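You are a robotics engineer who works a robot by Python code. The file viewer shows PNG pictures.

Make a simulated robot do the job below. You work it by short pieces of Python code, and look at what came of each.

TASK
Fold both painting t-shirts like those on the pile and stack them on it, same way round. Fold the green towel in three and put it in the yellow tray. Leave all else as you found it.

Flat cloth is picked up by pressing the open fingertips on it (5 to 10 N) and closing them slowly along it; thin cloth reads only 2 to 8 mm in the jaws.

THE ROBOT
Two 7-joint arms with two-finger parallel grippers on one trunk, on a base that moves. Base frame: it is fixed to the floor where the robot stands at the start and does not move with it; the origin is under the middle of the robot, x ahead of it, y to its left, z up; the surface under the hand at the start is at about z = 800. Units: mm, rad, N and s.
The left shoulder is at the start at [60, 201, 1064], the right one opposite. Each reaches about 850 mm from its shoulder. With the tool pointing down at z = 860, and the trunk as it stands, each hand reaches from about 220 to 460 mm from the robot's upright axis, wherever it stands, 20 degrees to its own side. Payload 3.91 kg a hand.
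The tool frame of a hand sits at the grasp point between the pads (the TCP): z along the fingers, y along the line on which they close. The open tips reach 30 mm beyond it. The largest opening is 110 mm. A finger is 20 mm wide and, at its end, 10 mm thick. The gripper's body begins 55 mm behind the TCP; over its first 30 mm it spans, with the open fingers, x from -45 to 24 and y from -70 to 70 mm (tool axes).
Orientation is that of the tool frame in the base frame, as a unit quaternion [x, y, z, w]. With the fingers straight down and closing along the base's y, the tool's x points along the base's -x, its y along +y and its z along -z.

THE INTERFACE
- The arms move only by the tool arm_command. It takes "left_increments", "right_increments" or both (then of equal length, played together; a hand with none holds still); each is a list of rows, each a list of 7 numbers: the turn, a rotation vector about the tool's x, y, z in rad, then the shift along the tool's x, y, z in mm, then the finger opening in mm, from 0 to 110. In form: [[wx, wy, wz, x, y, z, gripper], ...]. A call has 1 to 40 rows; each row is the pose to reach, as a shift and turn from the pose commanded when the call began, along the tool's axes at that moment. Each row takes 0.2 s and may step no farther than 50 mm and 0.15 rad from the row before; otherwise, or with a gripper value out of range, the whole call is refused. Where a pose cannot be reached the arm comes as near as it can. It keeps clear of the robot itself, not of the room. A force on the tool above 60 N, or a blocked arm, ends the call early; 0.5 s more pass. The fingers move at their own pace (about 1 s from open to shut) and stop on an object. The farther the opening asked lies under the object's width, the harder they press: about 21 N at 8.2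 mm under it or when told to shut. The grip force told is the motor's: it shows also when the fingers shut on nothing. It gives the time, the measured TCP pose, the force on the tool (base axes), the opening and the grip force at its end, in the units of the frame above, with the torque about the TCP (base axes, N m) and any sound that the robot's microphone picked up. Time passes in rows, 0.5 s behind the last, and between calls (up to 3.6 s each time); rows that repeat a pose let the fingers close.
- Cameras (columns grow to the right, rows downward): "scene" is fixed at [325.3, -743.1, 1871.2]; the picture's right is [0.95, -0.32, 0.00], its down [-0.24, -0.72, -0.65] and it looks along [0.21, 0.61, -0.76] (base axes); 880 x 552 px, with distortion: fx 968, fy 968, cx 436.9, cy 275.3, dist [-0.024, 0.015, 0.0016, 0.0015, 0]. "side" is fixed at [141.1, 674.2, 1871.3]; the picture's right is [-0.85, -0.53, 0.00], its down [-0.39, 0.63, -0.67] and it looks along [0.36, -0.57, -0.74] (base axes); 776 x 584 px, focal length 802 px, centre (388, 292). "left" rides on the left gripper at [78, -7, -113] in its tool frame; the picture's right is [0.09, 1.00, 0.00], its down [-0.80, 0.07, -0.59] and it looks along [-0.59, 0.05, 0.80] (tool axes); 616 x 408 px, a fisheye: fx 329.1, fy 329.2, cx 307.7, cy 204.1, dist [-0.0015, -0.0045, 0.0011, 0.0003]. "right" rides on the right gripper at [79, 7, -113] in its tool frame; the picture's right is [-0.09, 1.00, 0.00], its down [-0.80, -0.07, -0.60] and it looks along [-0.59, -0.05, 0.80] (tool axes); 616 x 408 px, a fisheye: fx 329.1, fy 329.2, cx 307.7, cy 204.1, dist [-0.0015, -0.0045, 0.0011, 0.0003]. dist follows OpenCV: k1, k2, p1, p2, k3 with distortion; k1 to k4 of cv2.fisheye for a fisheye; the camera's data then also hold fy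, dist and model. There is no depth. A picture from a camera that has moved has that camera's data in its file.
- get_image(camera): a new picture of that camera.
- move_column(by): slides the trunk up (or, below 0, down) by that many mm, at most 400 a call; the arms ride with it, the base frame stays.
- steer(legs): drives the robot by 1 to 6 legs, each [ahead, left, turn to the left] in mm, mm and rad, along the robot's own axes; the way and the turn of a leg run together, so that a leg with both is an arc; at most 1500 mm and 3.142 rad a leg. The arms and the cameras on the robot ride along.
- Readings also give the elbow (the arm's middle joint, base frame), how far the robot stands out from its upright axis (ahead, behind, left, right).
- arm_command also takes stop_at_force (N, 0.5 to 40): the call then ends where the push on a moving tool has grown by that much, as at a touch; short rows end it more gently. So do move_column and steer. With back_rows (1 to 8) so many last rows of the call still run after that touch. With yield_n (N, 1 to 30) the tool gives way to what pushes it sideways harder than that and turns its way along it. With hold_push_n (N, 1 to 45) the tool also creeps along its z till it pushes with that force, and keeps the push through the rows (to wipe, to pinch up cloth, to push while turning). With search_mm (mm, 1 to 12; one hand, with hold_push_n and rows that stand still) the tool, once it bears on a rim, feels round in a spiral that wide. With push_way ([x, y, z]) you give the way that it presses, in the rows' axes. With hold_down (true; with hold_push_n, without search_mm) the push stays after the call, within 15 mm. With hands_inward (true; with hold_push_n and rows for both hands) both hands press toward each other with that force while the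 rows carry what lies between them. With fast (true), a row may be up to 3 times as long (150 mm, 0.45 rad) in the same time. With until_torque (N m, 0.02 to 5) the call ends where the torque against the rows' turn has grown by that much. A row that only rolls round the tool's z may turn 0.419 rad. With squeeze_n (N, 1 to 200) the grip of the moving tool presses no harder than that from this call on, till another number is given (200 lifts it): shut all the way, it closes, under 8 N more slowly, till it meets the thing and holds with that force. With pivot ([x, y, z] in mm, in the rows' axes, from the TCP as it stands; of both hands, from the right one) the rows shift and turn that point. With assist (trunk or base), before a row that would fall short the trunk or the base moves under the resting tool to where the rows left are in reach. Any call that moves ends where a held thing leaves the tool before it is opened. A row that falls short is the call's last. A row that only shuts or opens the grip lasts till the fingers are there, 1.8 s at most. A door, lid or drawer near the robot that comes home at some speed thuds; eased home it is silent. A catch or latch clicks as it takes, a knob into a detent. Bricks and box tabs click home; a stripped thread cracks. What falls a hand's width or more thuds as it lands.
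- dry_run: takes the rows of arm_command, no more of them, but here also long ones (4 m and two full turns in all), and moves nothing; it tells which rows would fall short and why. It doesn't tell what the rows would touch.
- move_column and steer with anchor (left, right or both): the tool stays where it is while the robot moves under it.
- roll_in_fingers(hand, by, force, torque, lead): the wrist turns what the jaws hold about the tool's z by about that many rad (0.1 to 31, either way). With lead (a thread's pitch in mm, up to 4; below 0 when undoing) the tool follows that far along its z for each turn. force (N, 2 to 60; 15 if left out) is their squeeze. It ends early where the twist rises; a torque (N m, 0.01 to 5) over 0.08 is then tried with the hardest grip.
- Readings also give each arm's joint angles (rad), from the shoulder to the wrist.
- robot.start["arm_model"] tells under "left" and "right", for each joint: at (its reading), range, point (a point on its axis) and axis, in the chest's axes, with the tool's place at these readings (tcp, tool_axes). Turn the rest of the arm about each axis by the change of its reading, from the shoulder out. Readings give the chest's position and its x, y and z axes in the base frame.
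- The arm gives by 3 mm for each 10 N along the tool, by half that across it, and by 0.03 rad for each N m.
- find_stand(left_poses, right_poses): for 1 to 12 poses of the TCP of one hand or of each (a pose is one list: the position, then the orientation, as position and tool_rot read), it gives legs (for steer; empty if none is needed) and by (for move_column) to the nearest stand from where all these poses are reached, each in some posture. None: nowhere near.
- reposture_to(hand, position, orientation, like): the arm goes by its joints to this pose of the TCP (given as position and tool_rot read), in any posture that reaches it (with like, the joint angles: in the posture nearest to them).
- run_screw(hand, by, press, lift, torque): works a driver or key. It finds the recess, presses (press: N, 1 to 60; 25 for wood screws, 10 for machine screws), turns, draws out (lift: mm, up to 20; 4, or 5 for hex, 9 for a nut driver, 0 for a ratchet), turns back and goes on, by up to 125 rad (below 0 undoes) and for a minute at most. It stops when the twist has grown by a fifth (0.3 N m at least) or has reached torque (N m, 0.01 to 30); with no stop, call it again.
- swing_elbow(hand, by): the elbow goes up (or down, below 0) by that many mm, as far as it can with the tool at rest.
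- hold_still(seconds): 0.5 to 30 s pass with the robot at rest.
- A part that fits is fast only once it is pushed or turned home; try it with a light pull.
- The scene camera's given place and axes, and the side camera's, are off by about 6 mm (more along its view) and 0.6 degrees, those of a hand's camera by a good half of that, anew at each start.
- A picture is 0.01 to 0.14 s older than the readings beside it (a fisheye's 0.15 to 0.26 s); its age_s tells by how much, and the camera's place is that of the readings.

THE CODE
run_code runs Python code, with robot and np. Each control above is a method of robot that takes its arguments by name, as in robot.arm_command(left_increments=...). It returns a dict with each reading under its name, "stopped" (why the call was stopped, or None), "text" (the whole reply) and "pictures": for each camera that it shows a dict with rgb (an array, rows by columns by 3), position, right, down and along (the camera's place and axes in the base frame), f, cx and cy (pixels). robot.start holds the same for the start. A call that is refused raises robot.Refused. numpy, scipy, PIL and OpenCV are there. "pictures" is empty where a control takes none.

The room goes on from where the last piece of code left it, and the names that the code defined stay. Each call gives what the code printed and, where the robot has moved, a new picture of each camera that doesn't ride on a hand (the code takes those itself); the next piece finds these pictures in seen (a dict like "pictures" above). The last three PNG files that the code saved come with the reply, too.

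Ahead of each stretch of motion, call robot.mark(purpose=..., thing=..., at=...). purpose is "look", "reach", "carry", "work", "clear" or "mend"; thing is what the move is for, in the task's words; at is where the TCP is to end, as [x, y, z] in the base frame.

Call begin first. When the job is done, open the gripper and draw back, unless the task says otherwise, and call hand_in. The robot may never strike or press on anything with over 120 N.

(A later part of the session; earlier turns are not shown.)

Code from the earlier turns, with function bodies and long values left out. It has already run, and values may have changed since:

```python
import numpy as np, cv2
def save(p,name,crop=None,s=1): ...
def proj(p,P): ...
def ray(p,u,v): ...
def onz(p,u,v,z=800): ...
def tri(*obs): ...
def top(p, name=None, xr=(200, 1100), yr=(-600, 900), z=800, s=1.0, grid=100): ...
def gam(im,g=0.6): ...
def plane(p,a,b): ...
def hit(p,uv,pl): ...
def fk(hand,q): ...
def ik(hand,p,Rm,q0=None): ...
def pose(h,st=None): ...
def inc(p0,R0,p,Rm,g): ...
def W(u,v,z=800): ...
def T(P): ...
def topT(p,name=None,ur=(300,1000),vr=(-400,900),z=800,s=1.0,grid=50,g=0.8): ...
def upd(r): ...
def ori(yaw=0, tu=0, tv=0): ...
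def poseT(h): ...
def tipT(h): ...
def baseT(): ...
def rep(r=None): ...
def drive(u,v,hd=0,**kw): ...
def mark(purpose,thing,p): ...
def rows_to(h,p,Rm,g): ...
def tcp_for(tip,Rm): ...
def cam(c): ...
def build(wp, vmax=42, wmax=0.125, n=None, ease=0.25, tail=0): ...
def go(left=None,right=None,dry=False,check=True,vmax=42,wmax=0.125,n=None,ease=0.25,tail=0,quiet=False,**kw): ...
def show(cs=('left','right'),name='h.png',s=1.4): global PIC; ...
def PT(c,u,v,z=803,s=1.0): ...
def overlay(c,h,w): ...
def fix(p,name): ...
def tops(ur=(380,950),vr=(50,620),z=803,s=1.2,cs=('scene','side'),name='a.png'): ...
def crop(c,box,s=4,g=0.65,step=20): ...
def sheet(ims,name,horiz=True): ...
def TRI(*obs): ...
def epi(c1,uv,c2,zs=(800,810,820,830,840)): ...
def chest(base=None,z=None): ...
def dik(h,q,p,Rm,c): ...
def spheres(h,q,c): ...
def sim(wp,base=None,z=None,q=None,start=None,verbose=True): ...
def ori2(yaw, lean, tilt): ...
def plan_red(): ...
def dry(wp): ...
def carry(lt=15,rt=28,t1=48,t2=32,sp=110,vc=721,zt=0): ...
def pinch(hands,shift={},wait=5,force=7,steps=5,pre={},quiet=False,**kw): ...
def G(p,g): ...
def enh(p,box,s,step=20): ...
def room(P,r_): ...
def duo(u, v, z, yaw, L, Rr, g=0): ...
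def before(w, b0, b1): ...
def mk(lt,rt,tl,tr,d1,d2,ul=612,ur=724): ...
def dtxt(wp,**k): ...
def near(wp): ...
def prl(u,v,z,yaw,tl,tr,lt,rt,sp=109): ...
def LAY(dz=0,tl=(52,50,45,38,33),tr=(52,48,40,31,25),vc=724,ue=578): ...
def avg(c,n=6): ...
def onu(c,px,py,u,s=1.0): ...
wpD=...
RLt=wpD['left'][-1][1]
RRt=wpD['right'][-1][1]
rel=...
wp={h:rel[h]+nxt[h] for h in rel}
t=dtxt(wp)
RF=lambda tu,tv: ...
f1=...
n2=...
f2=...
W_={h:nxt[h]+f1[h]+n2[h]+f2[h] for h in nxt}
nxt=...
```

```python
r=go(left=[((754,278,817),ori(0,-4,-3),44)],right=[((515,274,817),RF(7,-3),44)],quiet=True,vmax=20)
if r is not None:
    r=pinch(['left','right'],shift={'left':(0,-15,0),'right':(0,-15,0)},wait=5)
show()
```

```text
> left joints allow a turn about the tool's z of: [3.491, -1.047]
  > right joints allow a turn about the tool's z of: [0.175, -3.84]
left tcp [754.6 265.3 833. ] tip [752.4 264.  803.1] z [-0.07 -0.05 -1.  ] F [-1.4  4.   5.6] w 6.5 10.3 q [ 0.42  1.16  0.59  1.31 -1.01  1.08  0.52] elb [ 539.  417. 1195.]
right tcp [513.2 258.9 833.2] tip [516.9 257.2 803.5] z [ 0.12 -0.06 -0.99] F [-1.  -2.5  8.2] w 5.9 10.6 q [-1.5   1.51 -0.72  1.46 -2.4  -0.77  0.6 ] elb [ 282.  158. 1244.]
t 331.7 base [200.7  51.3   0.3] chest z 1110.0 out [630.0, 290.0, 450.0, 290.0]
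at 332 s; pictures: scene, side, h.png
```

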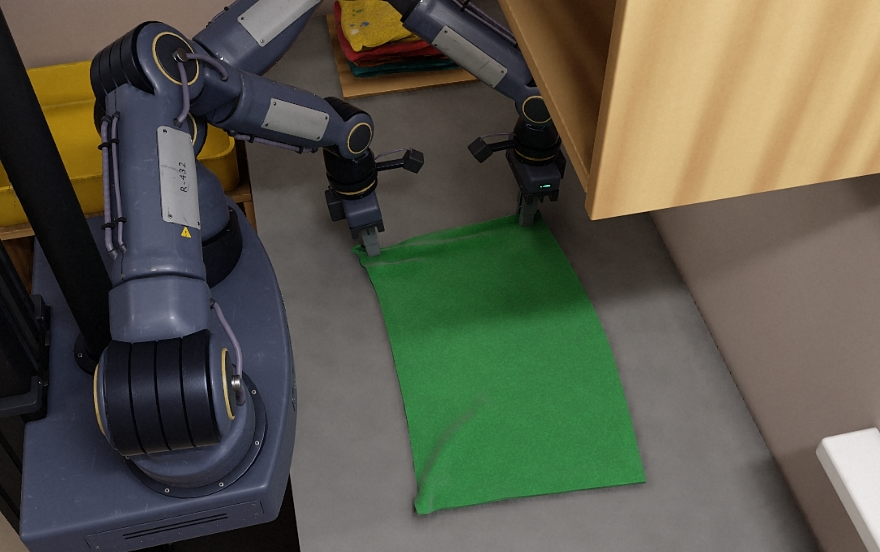

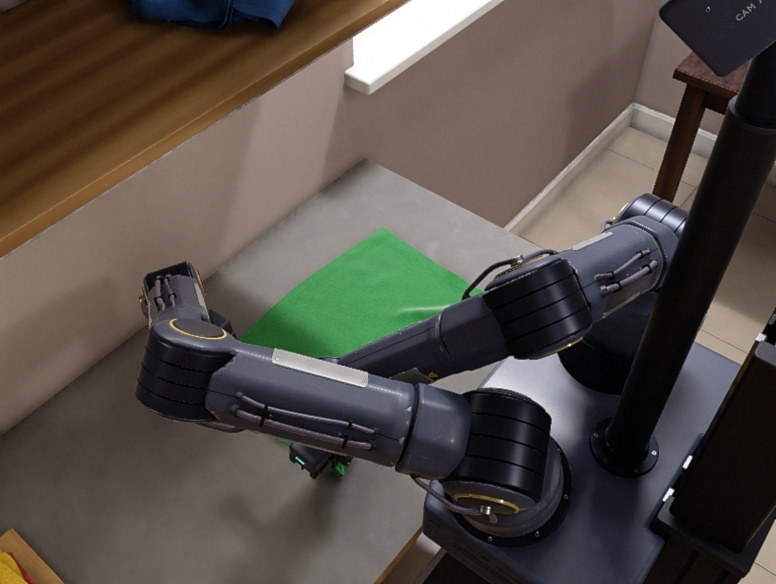

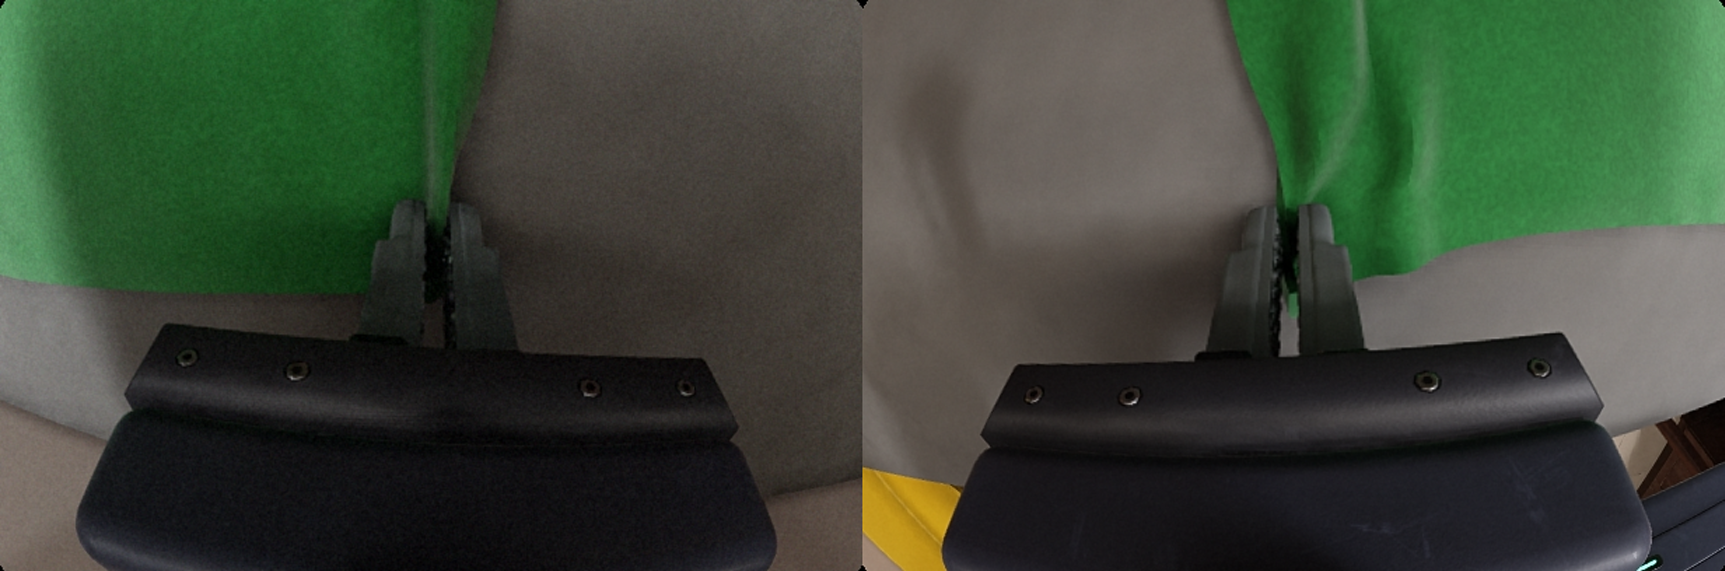

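```python
def arcwp(p0,p1,Rf,t0,t1,hk=0.92):
    p0=np.array(p0,float); p1=np.array(p1,float); r_=abs(p1[1]-p0[1])/2; out=[((p0[0],p0[1],p0[2]+9),Rf(t0),0)]
    for th in (28,58,90,124,154):
        s=(1-np.cos(np.radians(th)))/2; p=p0+(p1-p0)*s; p[2]=p0[2]+(p1[2]-p0[2])*s*0.6+hk*r_*np.sin(np.radians(th))
        out.append((tuple(p),Rf(t0+(t1-t0)*th/170),0))
    return out+[(tuple(p1),Rf(t1),0)]
wpF={'left':arcwp((752,264,803),(771,6,821),lambda t:ori(0,-3,t),-3,28),'right':arcwp((517,257,803),(535,11,821),lambda t:RF(6,t),-3,28)}
_=sim(wpF); t=dtxt(wpF,vmax=25); print(t)
if 'every row' in t:
    mark('work','green towel',(653,8,821))
    r=go(**wpF,vmax=25,squeeze_n=30)
    show(); tops(ur=(400,900),vr=(-300,400),z=808,s=1.15)
```

```text
0 arm-arm 0 | l err 0 cup/wallL/wallB/tab [113 357 121  77] q [ 0.4  1.1  0.6  1.3 -1.   1.1  0.5] | r err 0 cup/wallL/wallB/tab [270 513 343  76] q [-1.5  1.5 -0.7  1.5 -2.4 -0.8  0.6]
1 arm-arm 7 | l err 0 cup/wallL/wallB/tab [ 83 360 124  90] q [ 0.3  1.1  0.6  1.4 -1.   1.2  0.6] | r err 0 cup/wallL/wallB/tab [237 517 342  88] q [-1.5  1.3 -0.7  1.6 -2.4 -0.7  0.5]
2 arm-arm 27 | l err 0 cup/wallL/wallB/tab [ 60 385 121 136] q [ 0.2  1.   0.6  1.3 -1.   1.3  0.7] | r err 0 cup/wallL/wallB/tab [199 545 339 133] q [-1.4  1.1 -0.7  1.8 -2.4 -0.6  0.3]
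3 arm-arm 51 | l err 0 cup/wallL/wallB/tab [ 55 431 116 175] q [-0.1  1.1  0.6  1.2 -1.   1.5  0.8] | r err 0 cup/wallL/wallB/tab [172 602 334 169] q [-1.3  0.9 -0.7  2.1 -2.3 -0.5  0. ]
4 arm-arm 51 | l err 0 cup/wallL/wallB/tab [ 58 500 111 163] q [-0.3  1.3  0.5  0.9 -1.   1.6  0.9] | r err 0 cup/wallL/wallB/tab [135 680 329 158] q [-0.9  0.7 -0.4  2.3 -2.2 -0.3 -0.4]
5 arm-arm 51 | l err 0 cup/wallL/wallB/tab [ 91 527 108 111] q [-0.4  1.5  0.5  0.6 -1.1  1.7  0.8] | r err 0 cup/wallL/wallB/tab [ 50 758 325 107] q [-0.1  0.7  0.2  2.3 -2.1  0.  -0.8]
6 arm-arm 51 | l err 0 cup/wallL/wallB/tab [147 527 107  62] q [-0.5  1.7  0.4  0.4 -1.1  1.7  0.8] | r err 0 cup/wallL/wallB/tab [ 43 806 324  61] q [ 0.3  0.9  0.4  2.3 -2.3  0.2 -0.9]
every row is in reach
  > left joints allow a turn about the tool's z of: [3.665, -2.269]
  > right joints allow a turn about the tool's z of: [4.887, -2.618]
left tcp [771.3  -9.9 846.2] tip [770.    4.3 819.8] z [-0.04  0.47 -0.88] F [-1.4  0.   0.7] w 4.7 21.7 q [-0.45  1.72  0.42  0.4  -1.09  1.66  0.78] elb [ 558.   98. 1116.]
right tcp [531.8  -4.6 843.3] tip [535.    9.7 817.1] z [ 0.11  0.48 -0.87] F [ 2.4 -0.9  1.6] w 3.4 20.8 q [ 0.32  0.96  0.41  2.29 -2.3   0.24 -0.94] elb [ 520. -300. 1264.]
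t 336.9 base [200.8  51.3   0.3] chest z 1110.9 out [640.0, 290.0, 290.0, 430.0]
at 337 s; pictures: scene, side, h.png, a.png
```

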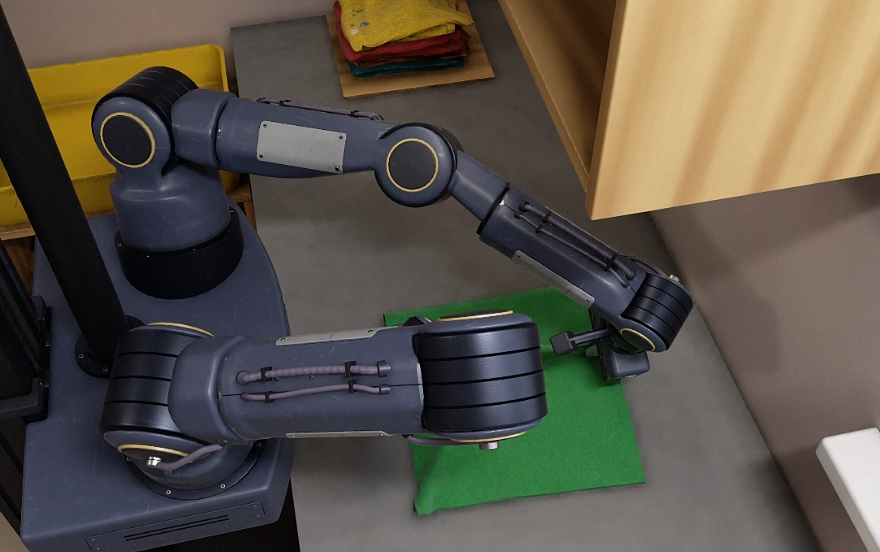

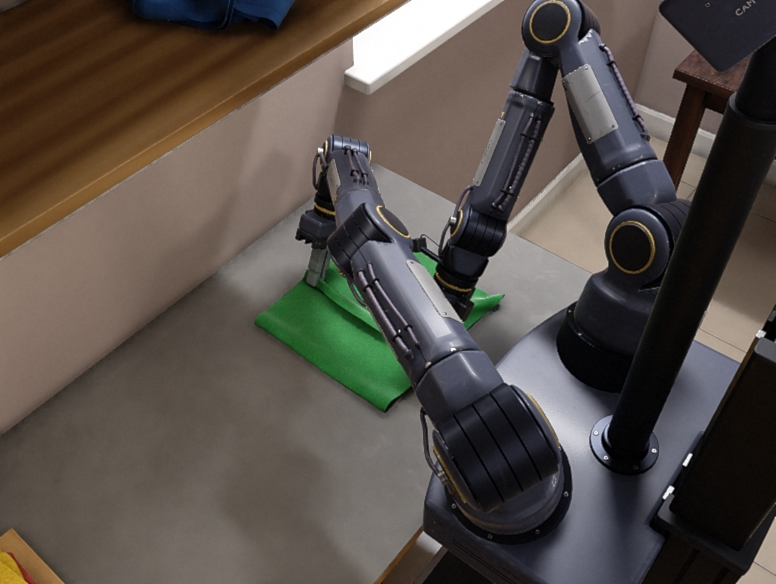

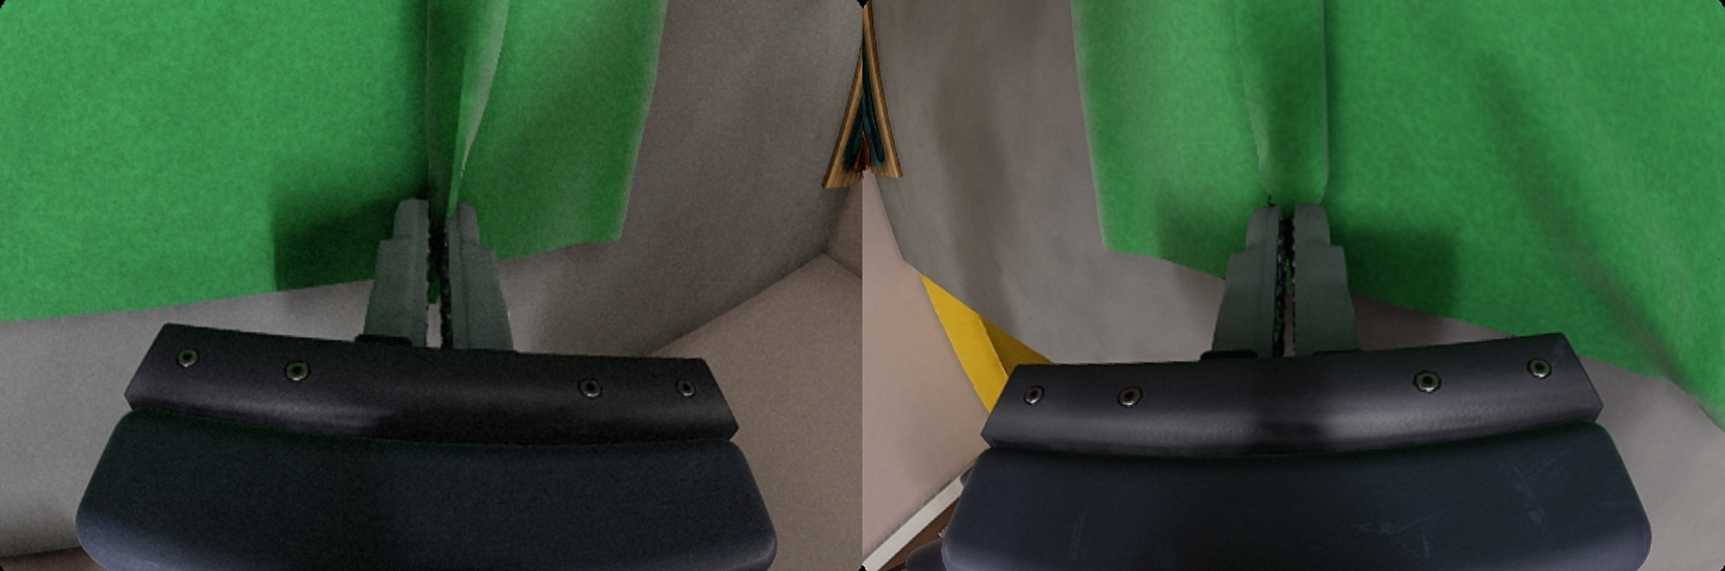

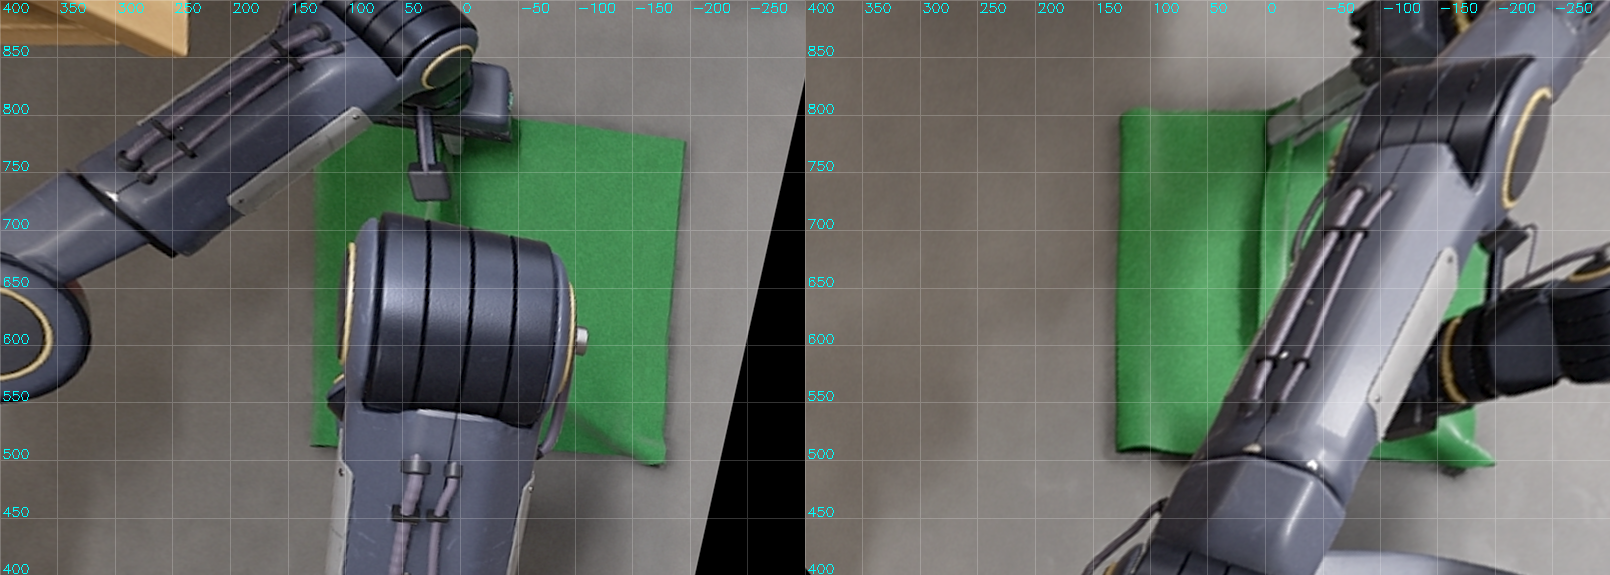

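```python
rel={'left':[((770,3,820),ori(0,-3,28),13),((770,-9,821),ori(0,-2,26),19),((768,-30,836),ori(0,0,22),26)],
     'right':[((535,8,819),RF(6,28),13),((535,-4,820),RF(6,26),19),((534,-27,836),RF(5,22),26)]}
n2={'left':[((745,-30,868),ori(0,2,14),32),((680,-25,882),ori(0,4,5),40),((570,-95,878),ori(0,5,2),44),((526,-170,848),ori(0,6,3),44)],
    'right':[((536,-70,868),RF(4,16),32),((570,-205,882),RF(2,10),40),((700,-222,876),RF(0,5),44),((754,-184,848),RF(-2,3),44)]}
mark('clear','green towel',(651,-28,836))
r=go(**rel,vmax=12,n=7,quiet=True)
_=sim(n2); t=dtxt(n2); print(t)
show(); tops(ur=(400,900),vr=(-300,400),z=808,s=1.15)
```

```text
0 arm-arm 23 | l err 0 cup/wallL/wallB/tab [104 527 119  94] q [-0.4  1.4  0.5  0.9 -1.   1.4  1. ] | r err 0 cup/wallL/wallB/tab [ 49 848 319  90] q [-0.4  0.6 -0.5  2.3 -2.2 -0.3 -0.8]
1 arm-arm 28 | l err 0 cup/wallL/wallB/tab [ 54 527 154 132] q [-0.3  1.2  0.6  1.4 -1.   1.2  1.2] | r err 0 cup/wallL/wallB/tab [ 91 894 279 128] q [-0.4  0.6 -0.8  2.1 -2.5 -0.5 -0.8]
2 arm-arm 5 | l err 0 cup/wallL/wallB/tab [ 47 527 229 151] q [-0.5  1.2  0.6  1.6 -1.1  1.1  1.6] | r err 0 cup/wallL/wallB/tab [ 30 910 144 146] q [-0.4  0.9 -0.9  1.6 -2.6 -0.8 -0.6]
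3 arm-arm 5 | l err 0 cup/wallL/wallB/tab [ 51 527 333 120] q [-0.7  1.4  0.6  1.4 -1.1  1.1  1.7] | r err 0 cup/wallL/wallB/tab [ 27 878  85 120] q [-0.4  1.1 -0.8  1.4 -2.6 -0.9 -0.5]
every row is in reach
at 340 s; pictures: scene, side, h.png, a.png
```

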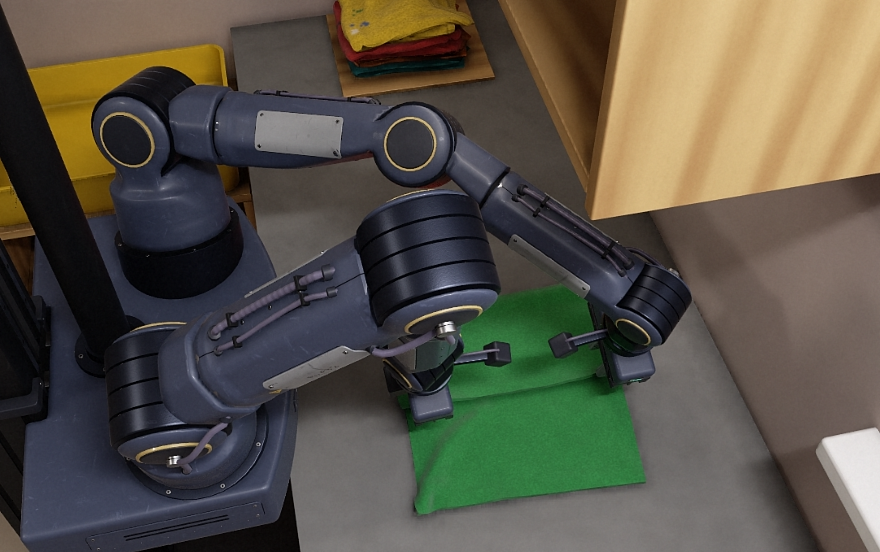

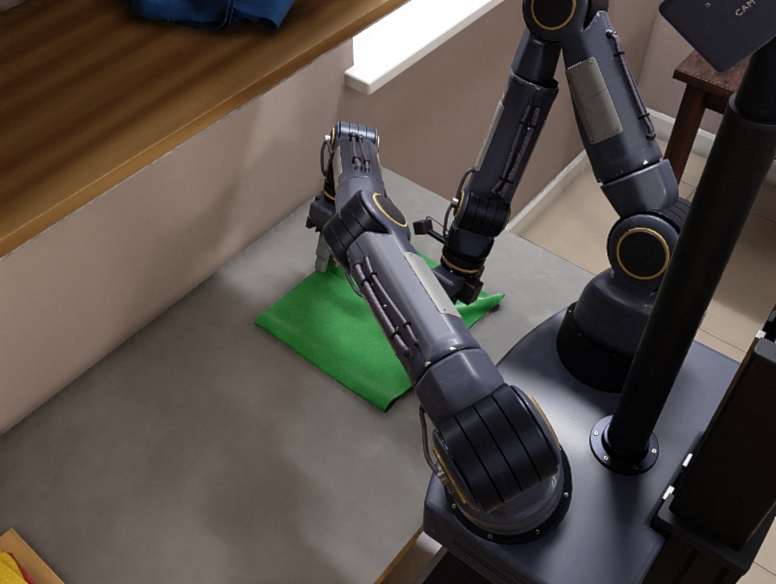

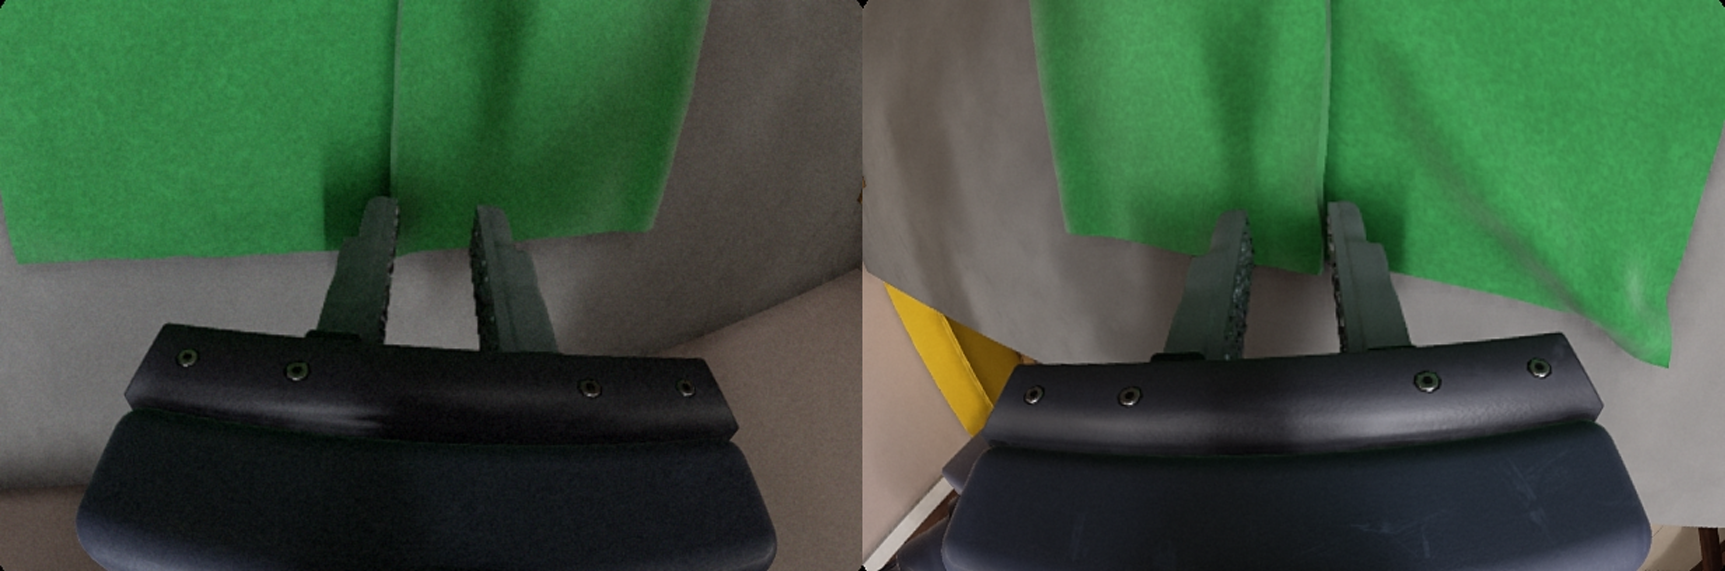

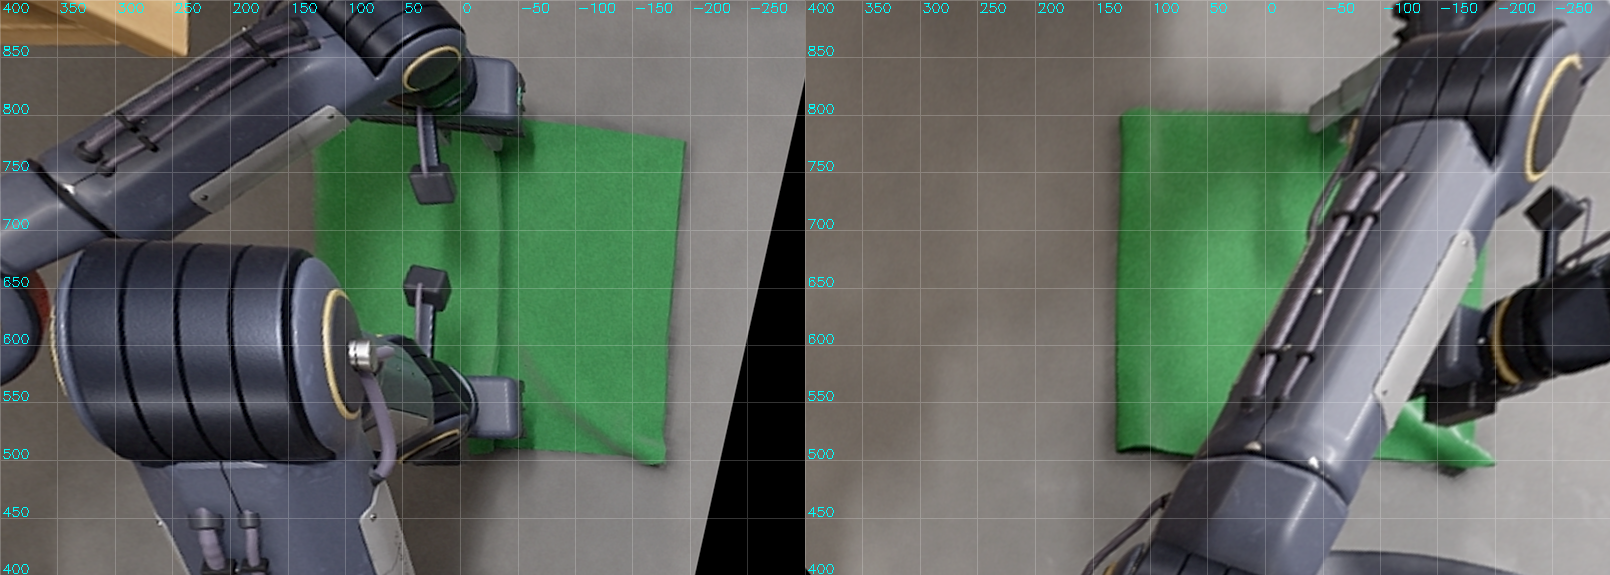

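```python
print('flap edge',PT('left',398,20,810,1.4),PT('left',392,190,810,1.4),PT('right',1330-862,20,810,1.4),PT('right',1320-862,270,810,1.4))
print('fold',PT('left',705,10,810,1.4),PT('left',652,228,810,1.4),PT('right',1032-862,10,810,1.4),PT('right',1067-862,232,810,1.4))
print('right corners',PT('left',18,263,804,1.4),PT('right',1668-862,366,806,1.4),PT('right',1668-862,300,806,1.4),PT('right',1700-862,205,804,1.4))
n2['left'][-1]=((520,-172,846),ori(0,6,3),44); n2['right'][-1]=((754,-184,846),RF(-2,3),44)
mark('reach','green towel',(637,-178,846))
r=go(**n2,vmax=38)
show()
sheet([topT(PIC['left'],None,(460,840),(-260,-20),804,2),topT(PIC['right'],None,(460,840),(-260,-20),804,2)],'b.png')
```

```text
flap edge [699.8 -39.  810. ] [764.4 -37.7 810. ] [603.6 -35.9 810. ] [502.  -27.4 810. ]
fold [670.3 115.7 810. ] [799.1 121.  810. ] [635.1 120.3 810. ] [504.6 130.9 810. ]
right corners [ 772.4 -195.8  804. ] [ 478.6 -191.9  806. ] [ 511.2 -177.7  806. ] [ 552.3 -179.8  804. ]
  > left joints allow a turn about the tool's z of: [4.712, -0.698]
  > right joints allow a turn about the tool's z of: [0.349, -2.618]
left tcp [ 517.1 -175.   875.4] tip [ 520.2 -173.4  845.6] z [ 0.1   0.05 -0.99] F [-0.4  0.8 -0.3] w 44.0 0.0 q [-0.66  1.38  0.59  1.4  -1.1   1.1   1.73] elb [ 519.   83. 1240.]
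right tcp [ 753.6 -185.   876.2] tip [ 752.6 -183.5  846.3] z [-0.03  0.05 -1.  ] F [-0.2 -0.   0.5] w 42.5 0.1 q [-0.4   1.16 -0.92  1.38 -2.49 -0.94 -0.5 ] elb [ 543.  -83. 1279.]
t 343.5 base [200.7  51.3   0.3] chest z 1110.5 out [660.0, 290.0, 300.0, 300.0]
at 344 s; pictures: scene, side, h.png, b.png
```

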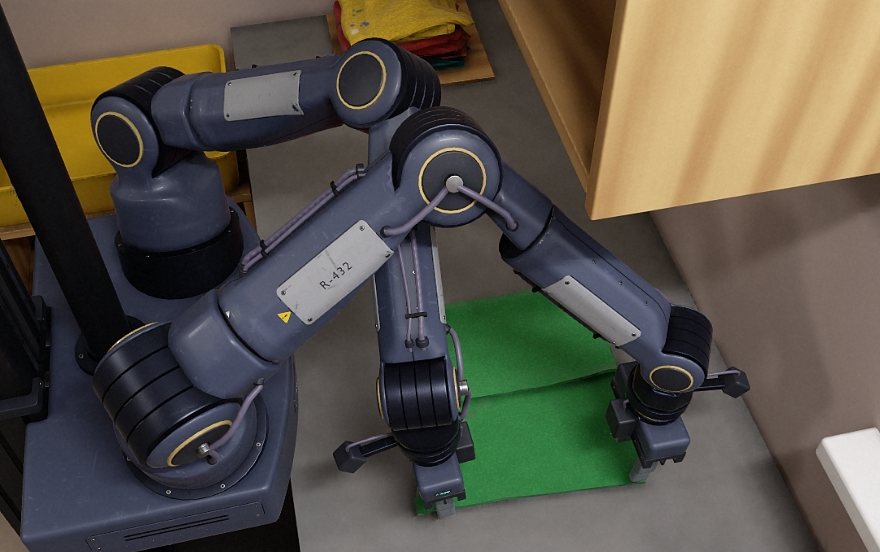

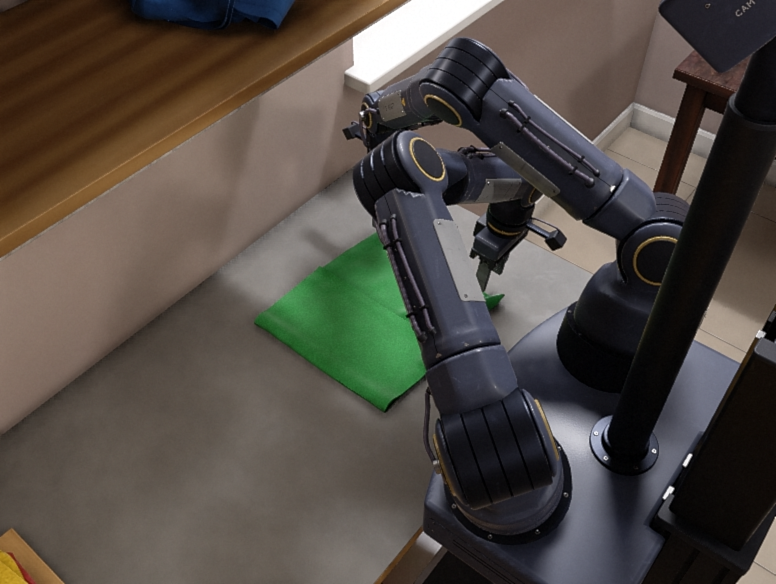

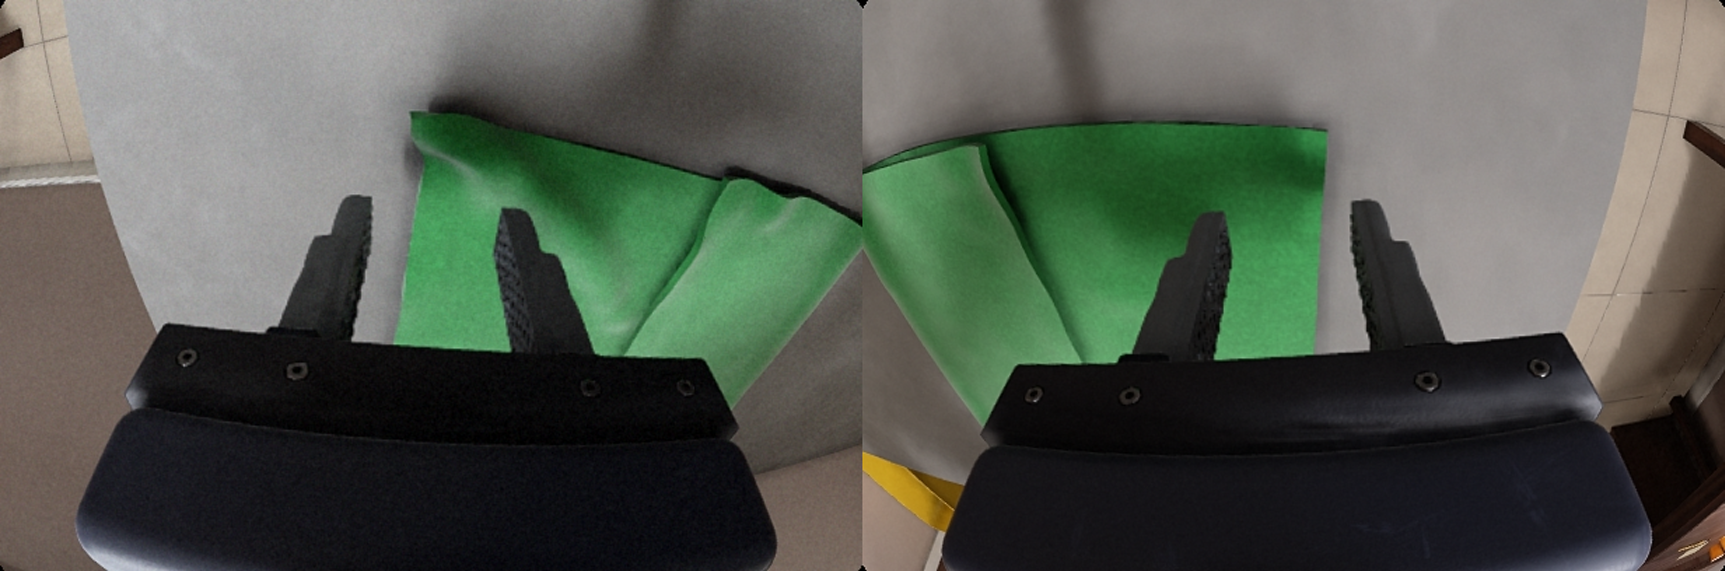

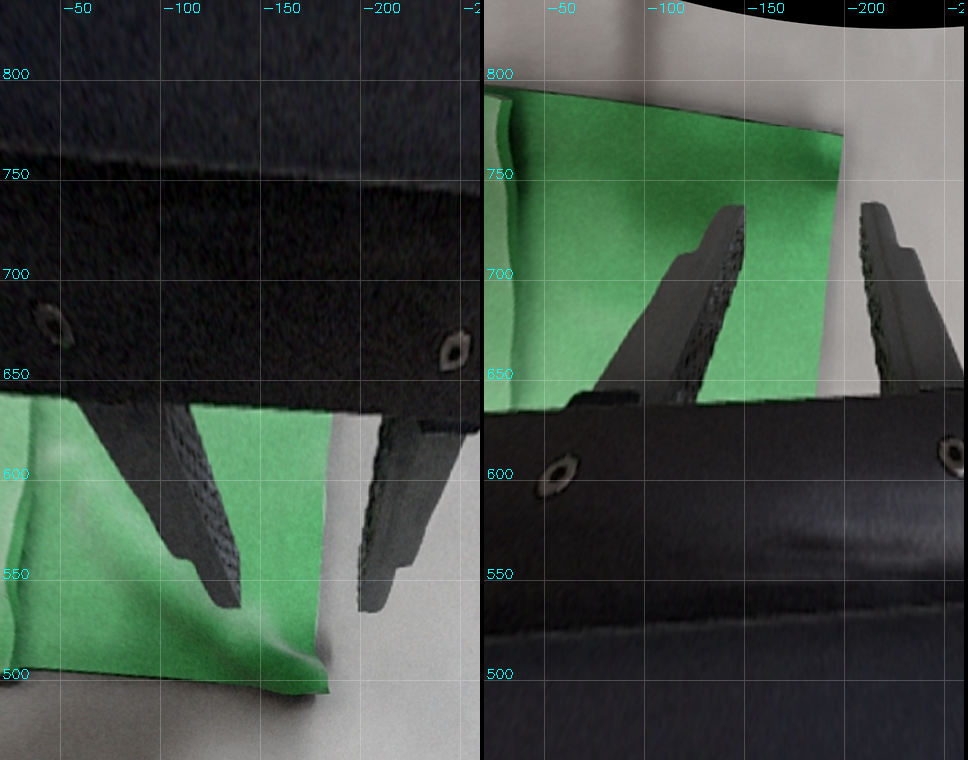

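```python
r=go(left=[((520,-166,819),ori(0,6,3),44)],right=[((750,-185,819),RF(-2,3),44)],quiet=True,vmax=20)
if r is not None:
    r=pinch(['left','right'],shift={'left':(0,15,0),'right':(0,15,0)},wait=6)
show()
```

```text
> left joints allow a turn about the tool's z of: [4.712, -1.222]
  > right joints allow a turn about the tool's z of: [0.698, -2.618]
left tcp [ 518.9 -154.5  833.1] tip [ 522.3 -153.   803.3] z [ 0.11  0.05 -0.99] F [ 0.5 -4.6  8.7] w 6.8 6.2 q [-0.64  1.42  0.51  1.47 -1.16  0.98  1.77] elb [ 525.   82. 1227.]
right tcp [ 751.3 -172.9  833.3] tip [ 750.2 -171.3  803.4] z [-0.04  0.05 -1.  ] F [-0.1 -2.7  6.5] w 6.5 6.5 q [-0.38  1.24 -0.87  1.36 -2.45 -0.87 -0.51] elb [ 556.  -77. 1254.]
t 348.1 base [200.8  51.2   0.3] chest z 1110.6 out [660.0, 290.0, 300.0, 290.0]
at 348 s; pictures: scene, side, h.png
```

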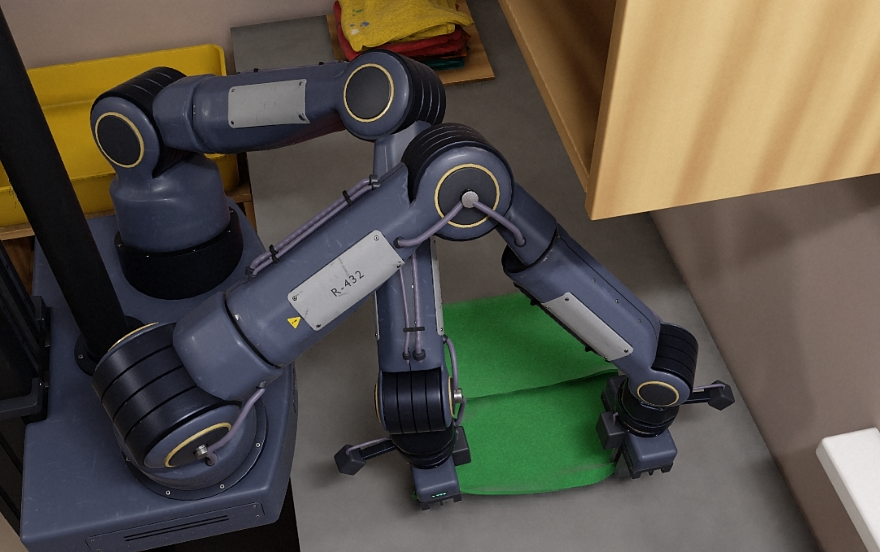

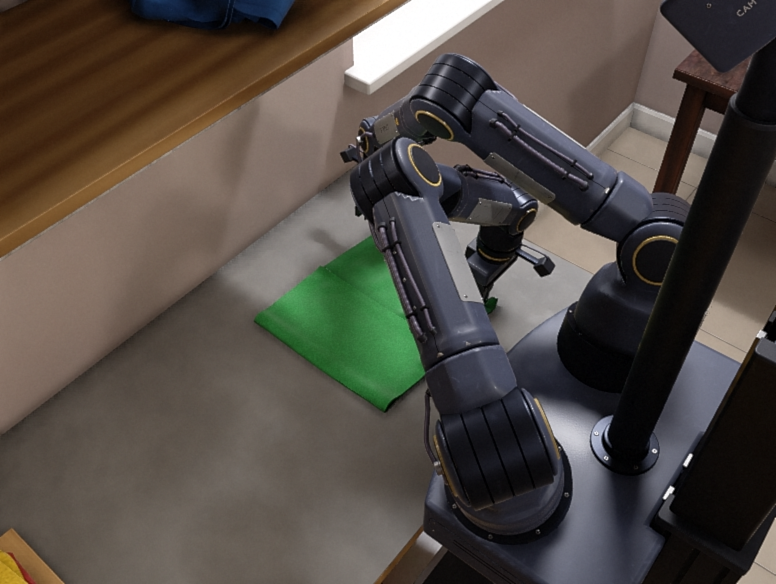

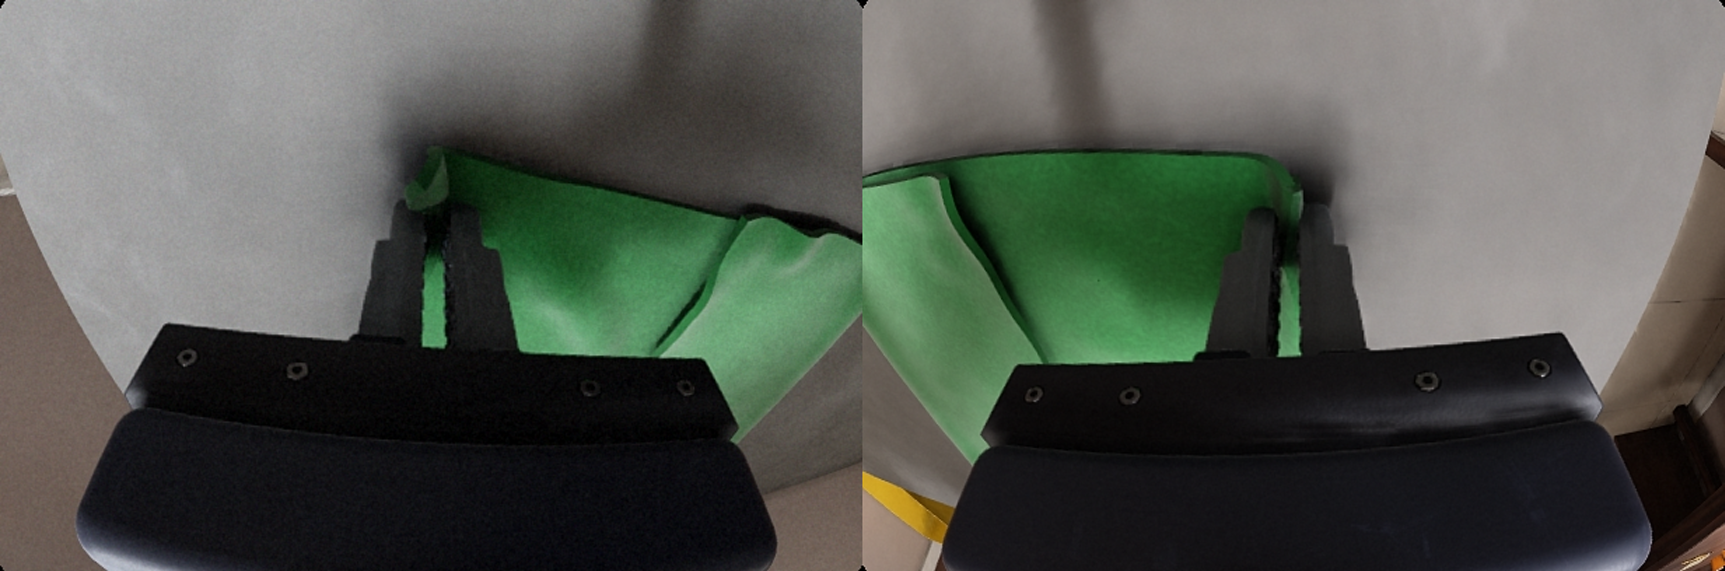

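```python
wpF={'left':arcwp((522,-153,803),(538,75,826),lambda t:ori(0,5,t),3,-28),'right':arcwp((750,-171,803),(767,75,826),lambda t:RF(-1,t),3,-28)}
_=sim(wpF); t=dtxt(wpF,vmax=25); print(t)
if 'every row' in t:
    mark('work','green towel',(652,75,826))
    r=go(**wpF,vmax=25,squeeze_n=30)
    show(); tops(ur=(400,900),vr=(-300,400),z=810,s=1.15)
```

```text
0 arm-arm 3 | l err 0 cup/wallL/wallB/tab [ 94 527 343  78] q [-0.6  1.4  0.5  1.4 -1.1  1.   1.7] | r err 0 cup/wallL/wallB/tab [ 51 856  87  78] q [-0.4  1.2 -0.9  1.4 -2.4 -0.8 -0.5]
1 arm-arm -8 | l err 0 cup/wallL/wallB/tab [ 62 527 339  90] q [-0.6  1.3  0.6  1.6 -1.1  1.   1.8] | r err 0 cup/wallL/wallB/tab [ 46 823  90  90] q [-0.5  1.2 -1.   1.4 -2.5 -0.9 -0.4]
2 arm-arm -22 | l err 0 cup/wallL/wallB/tab [ 34 527 338 130] q [-0.4  1.1  0.6  1.8 -1.1  0.9  1.8] | r err 0 cup/wallL/wallB/tab [ 47 778  88 135] q [-0.7  1.2 -1.1  1.4 -2.6 -1.  -0.2]
3 arm-arm -26 | l err 0 cup/wallL/wallB/tab [ 27 512 341 165] q [-0.2  0.9  0.7  2.  -1.2  0.7  1.7] | r err 0 cup/wallL/wallB/tab [ 64 733  83 172] q [-0.8  1.3 -1.1  1.3 -2.6 -1.1 -0. ]
4 arm-arm -26 | l err 0 cup/wallL/wallB/tab [ 30 444 354 155] q [ 0.   0.8  0.6  2.2 -1.3  0.5  1.6] | r err 0 cup/wallL/wallB/tab [ 92 696  78 161] q [-0.9  1.5 -1.1  1.  -2.6 -1.3  0.2]
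5 arm-arm -16 | l err 0 cup/wallL/wallB/tab [ 42 414 360 108] q [ 0.1  0.8  0.5  2.3 -1.6  0.3  1.7] | r err 0 cup/wallL/wallB/tab [127 638  76 112] q [-0.9  1.6 -1.1  0.8 -2.7 -1.4  0.3]
6 arm-arm -1 | l err 0 cup/wallL/wallB/tab [ 47 381 347  68] q [ 0.3  1.   0.5  2.3 -2.   0.3  1.9] | r err 0 cup/wallL/wallB/tab [164 615  75  68] q [-0.8  1.7 -1.1  0.7 -2.7 -1.4  0.4]
every row is in reach
  > left joints allow a turn about the tool's z of: [5.934, -1.571]
  > right joints allow a turn about the tool's z of: [1.92, -3.491]
left tcp [535.7  92.  850.3] tip [538.   78.1 823.8] z [ 0.08 -0.46 -0.88] F [0.2 0.4 0.1] w 4.3 21.2 q [ 0.73  1.32  0.98  2.26 -1.86  0.83  1.55] elb [ 500.  486. 1113.]
right tcp [768.7  91.  850.3] tip [768.1  77.  823.8] z [-0.02 -0.47 -0.88] F [-0.4 -0.   0.4] w 4.7 21.1 q [-0.82  1.8  -1.28  0.63 -2.49 -1.47  0.38] elb [ 483.  102. 1120.]
t 354.0 base [200.8  51.3   0.3] chest z 1110.7 out [680.0, 290.0, 510.0, 300.0]
at 354 s; pictures: scene, side, h.png, a.png
```

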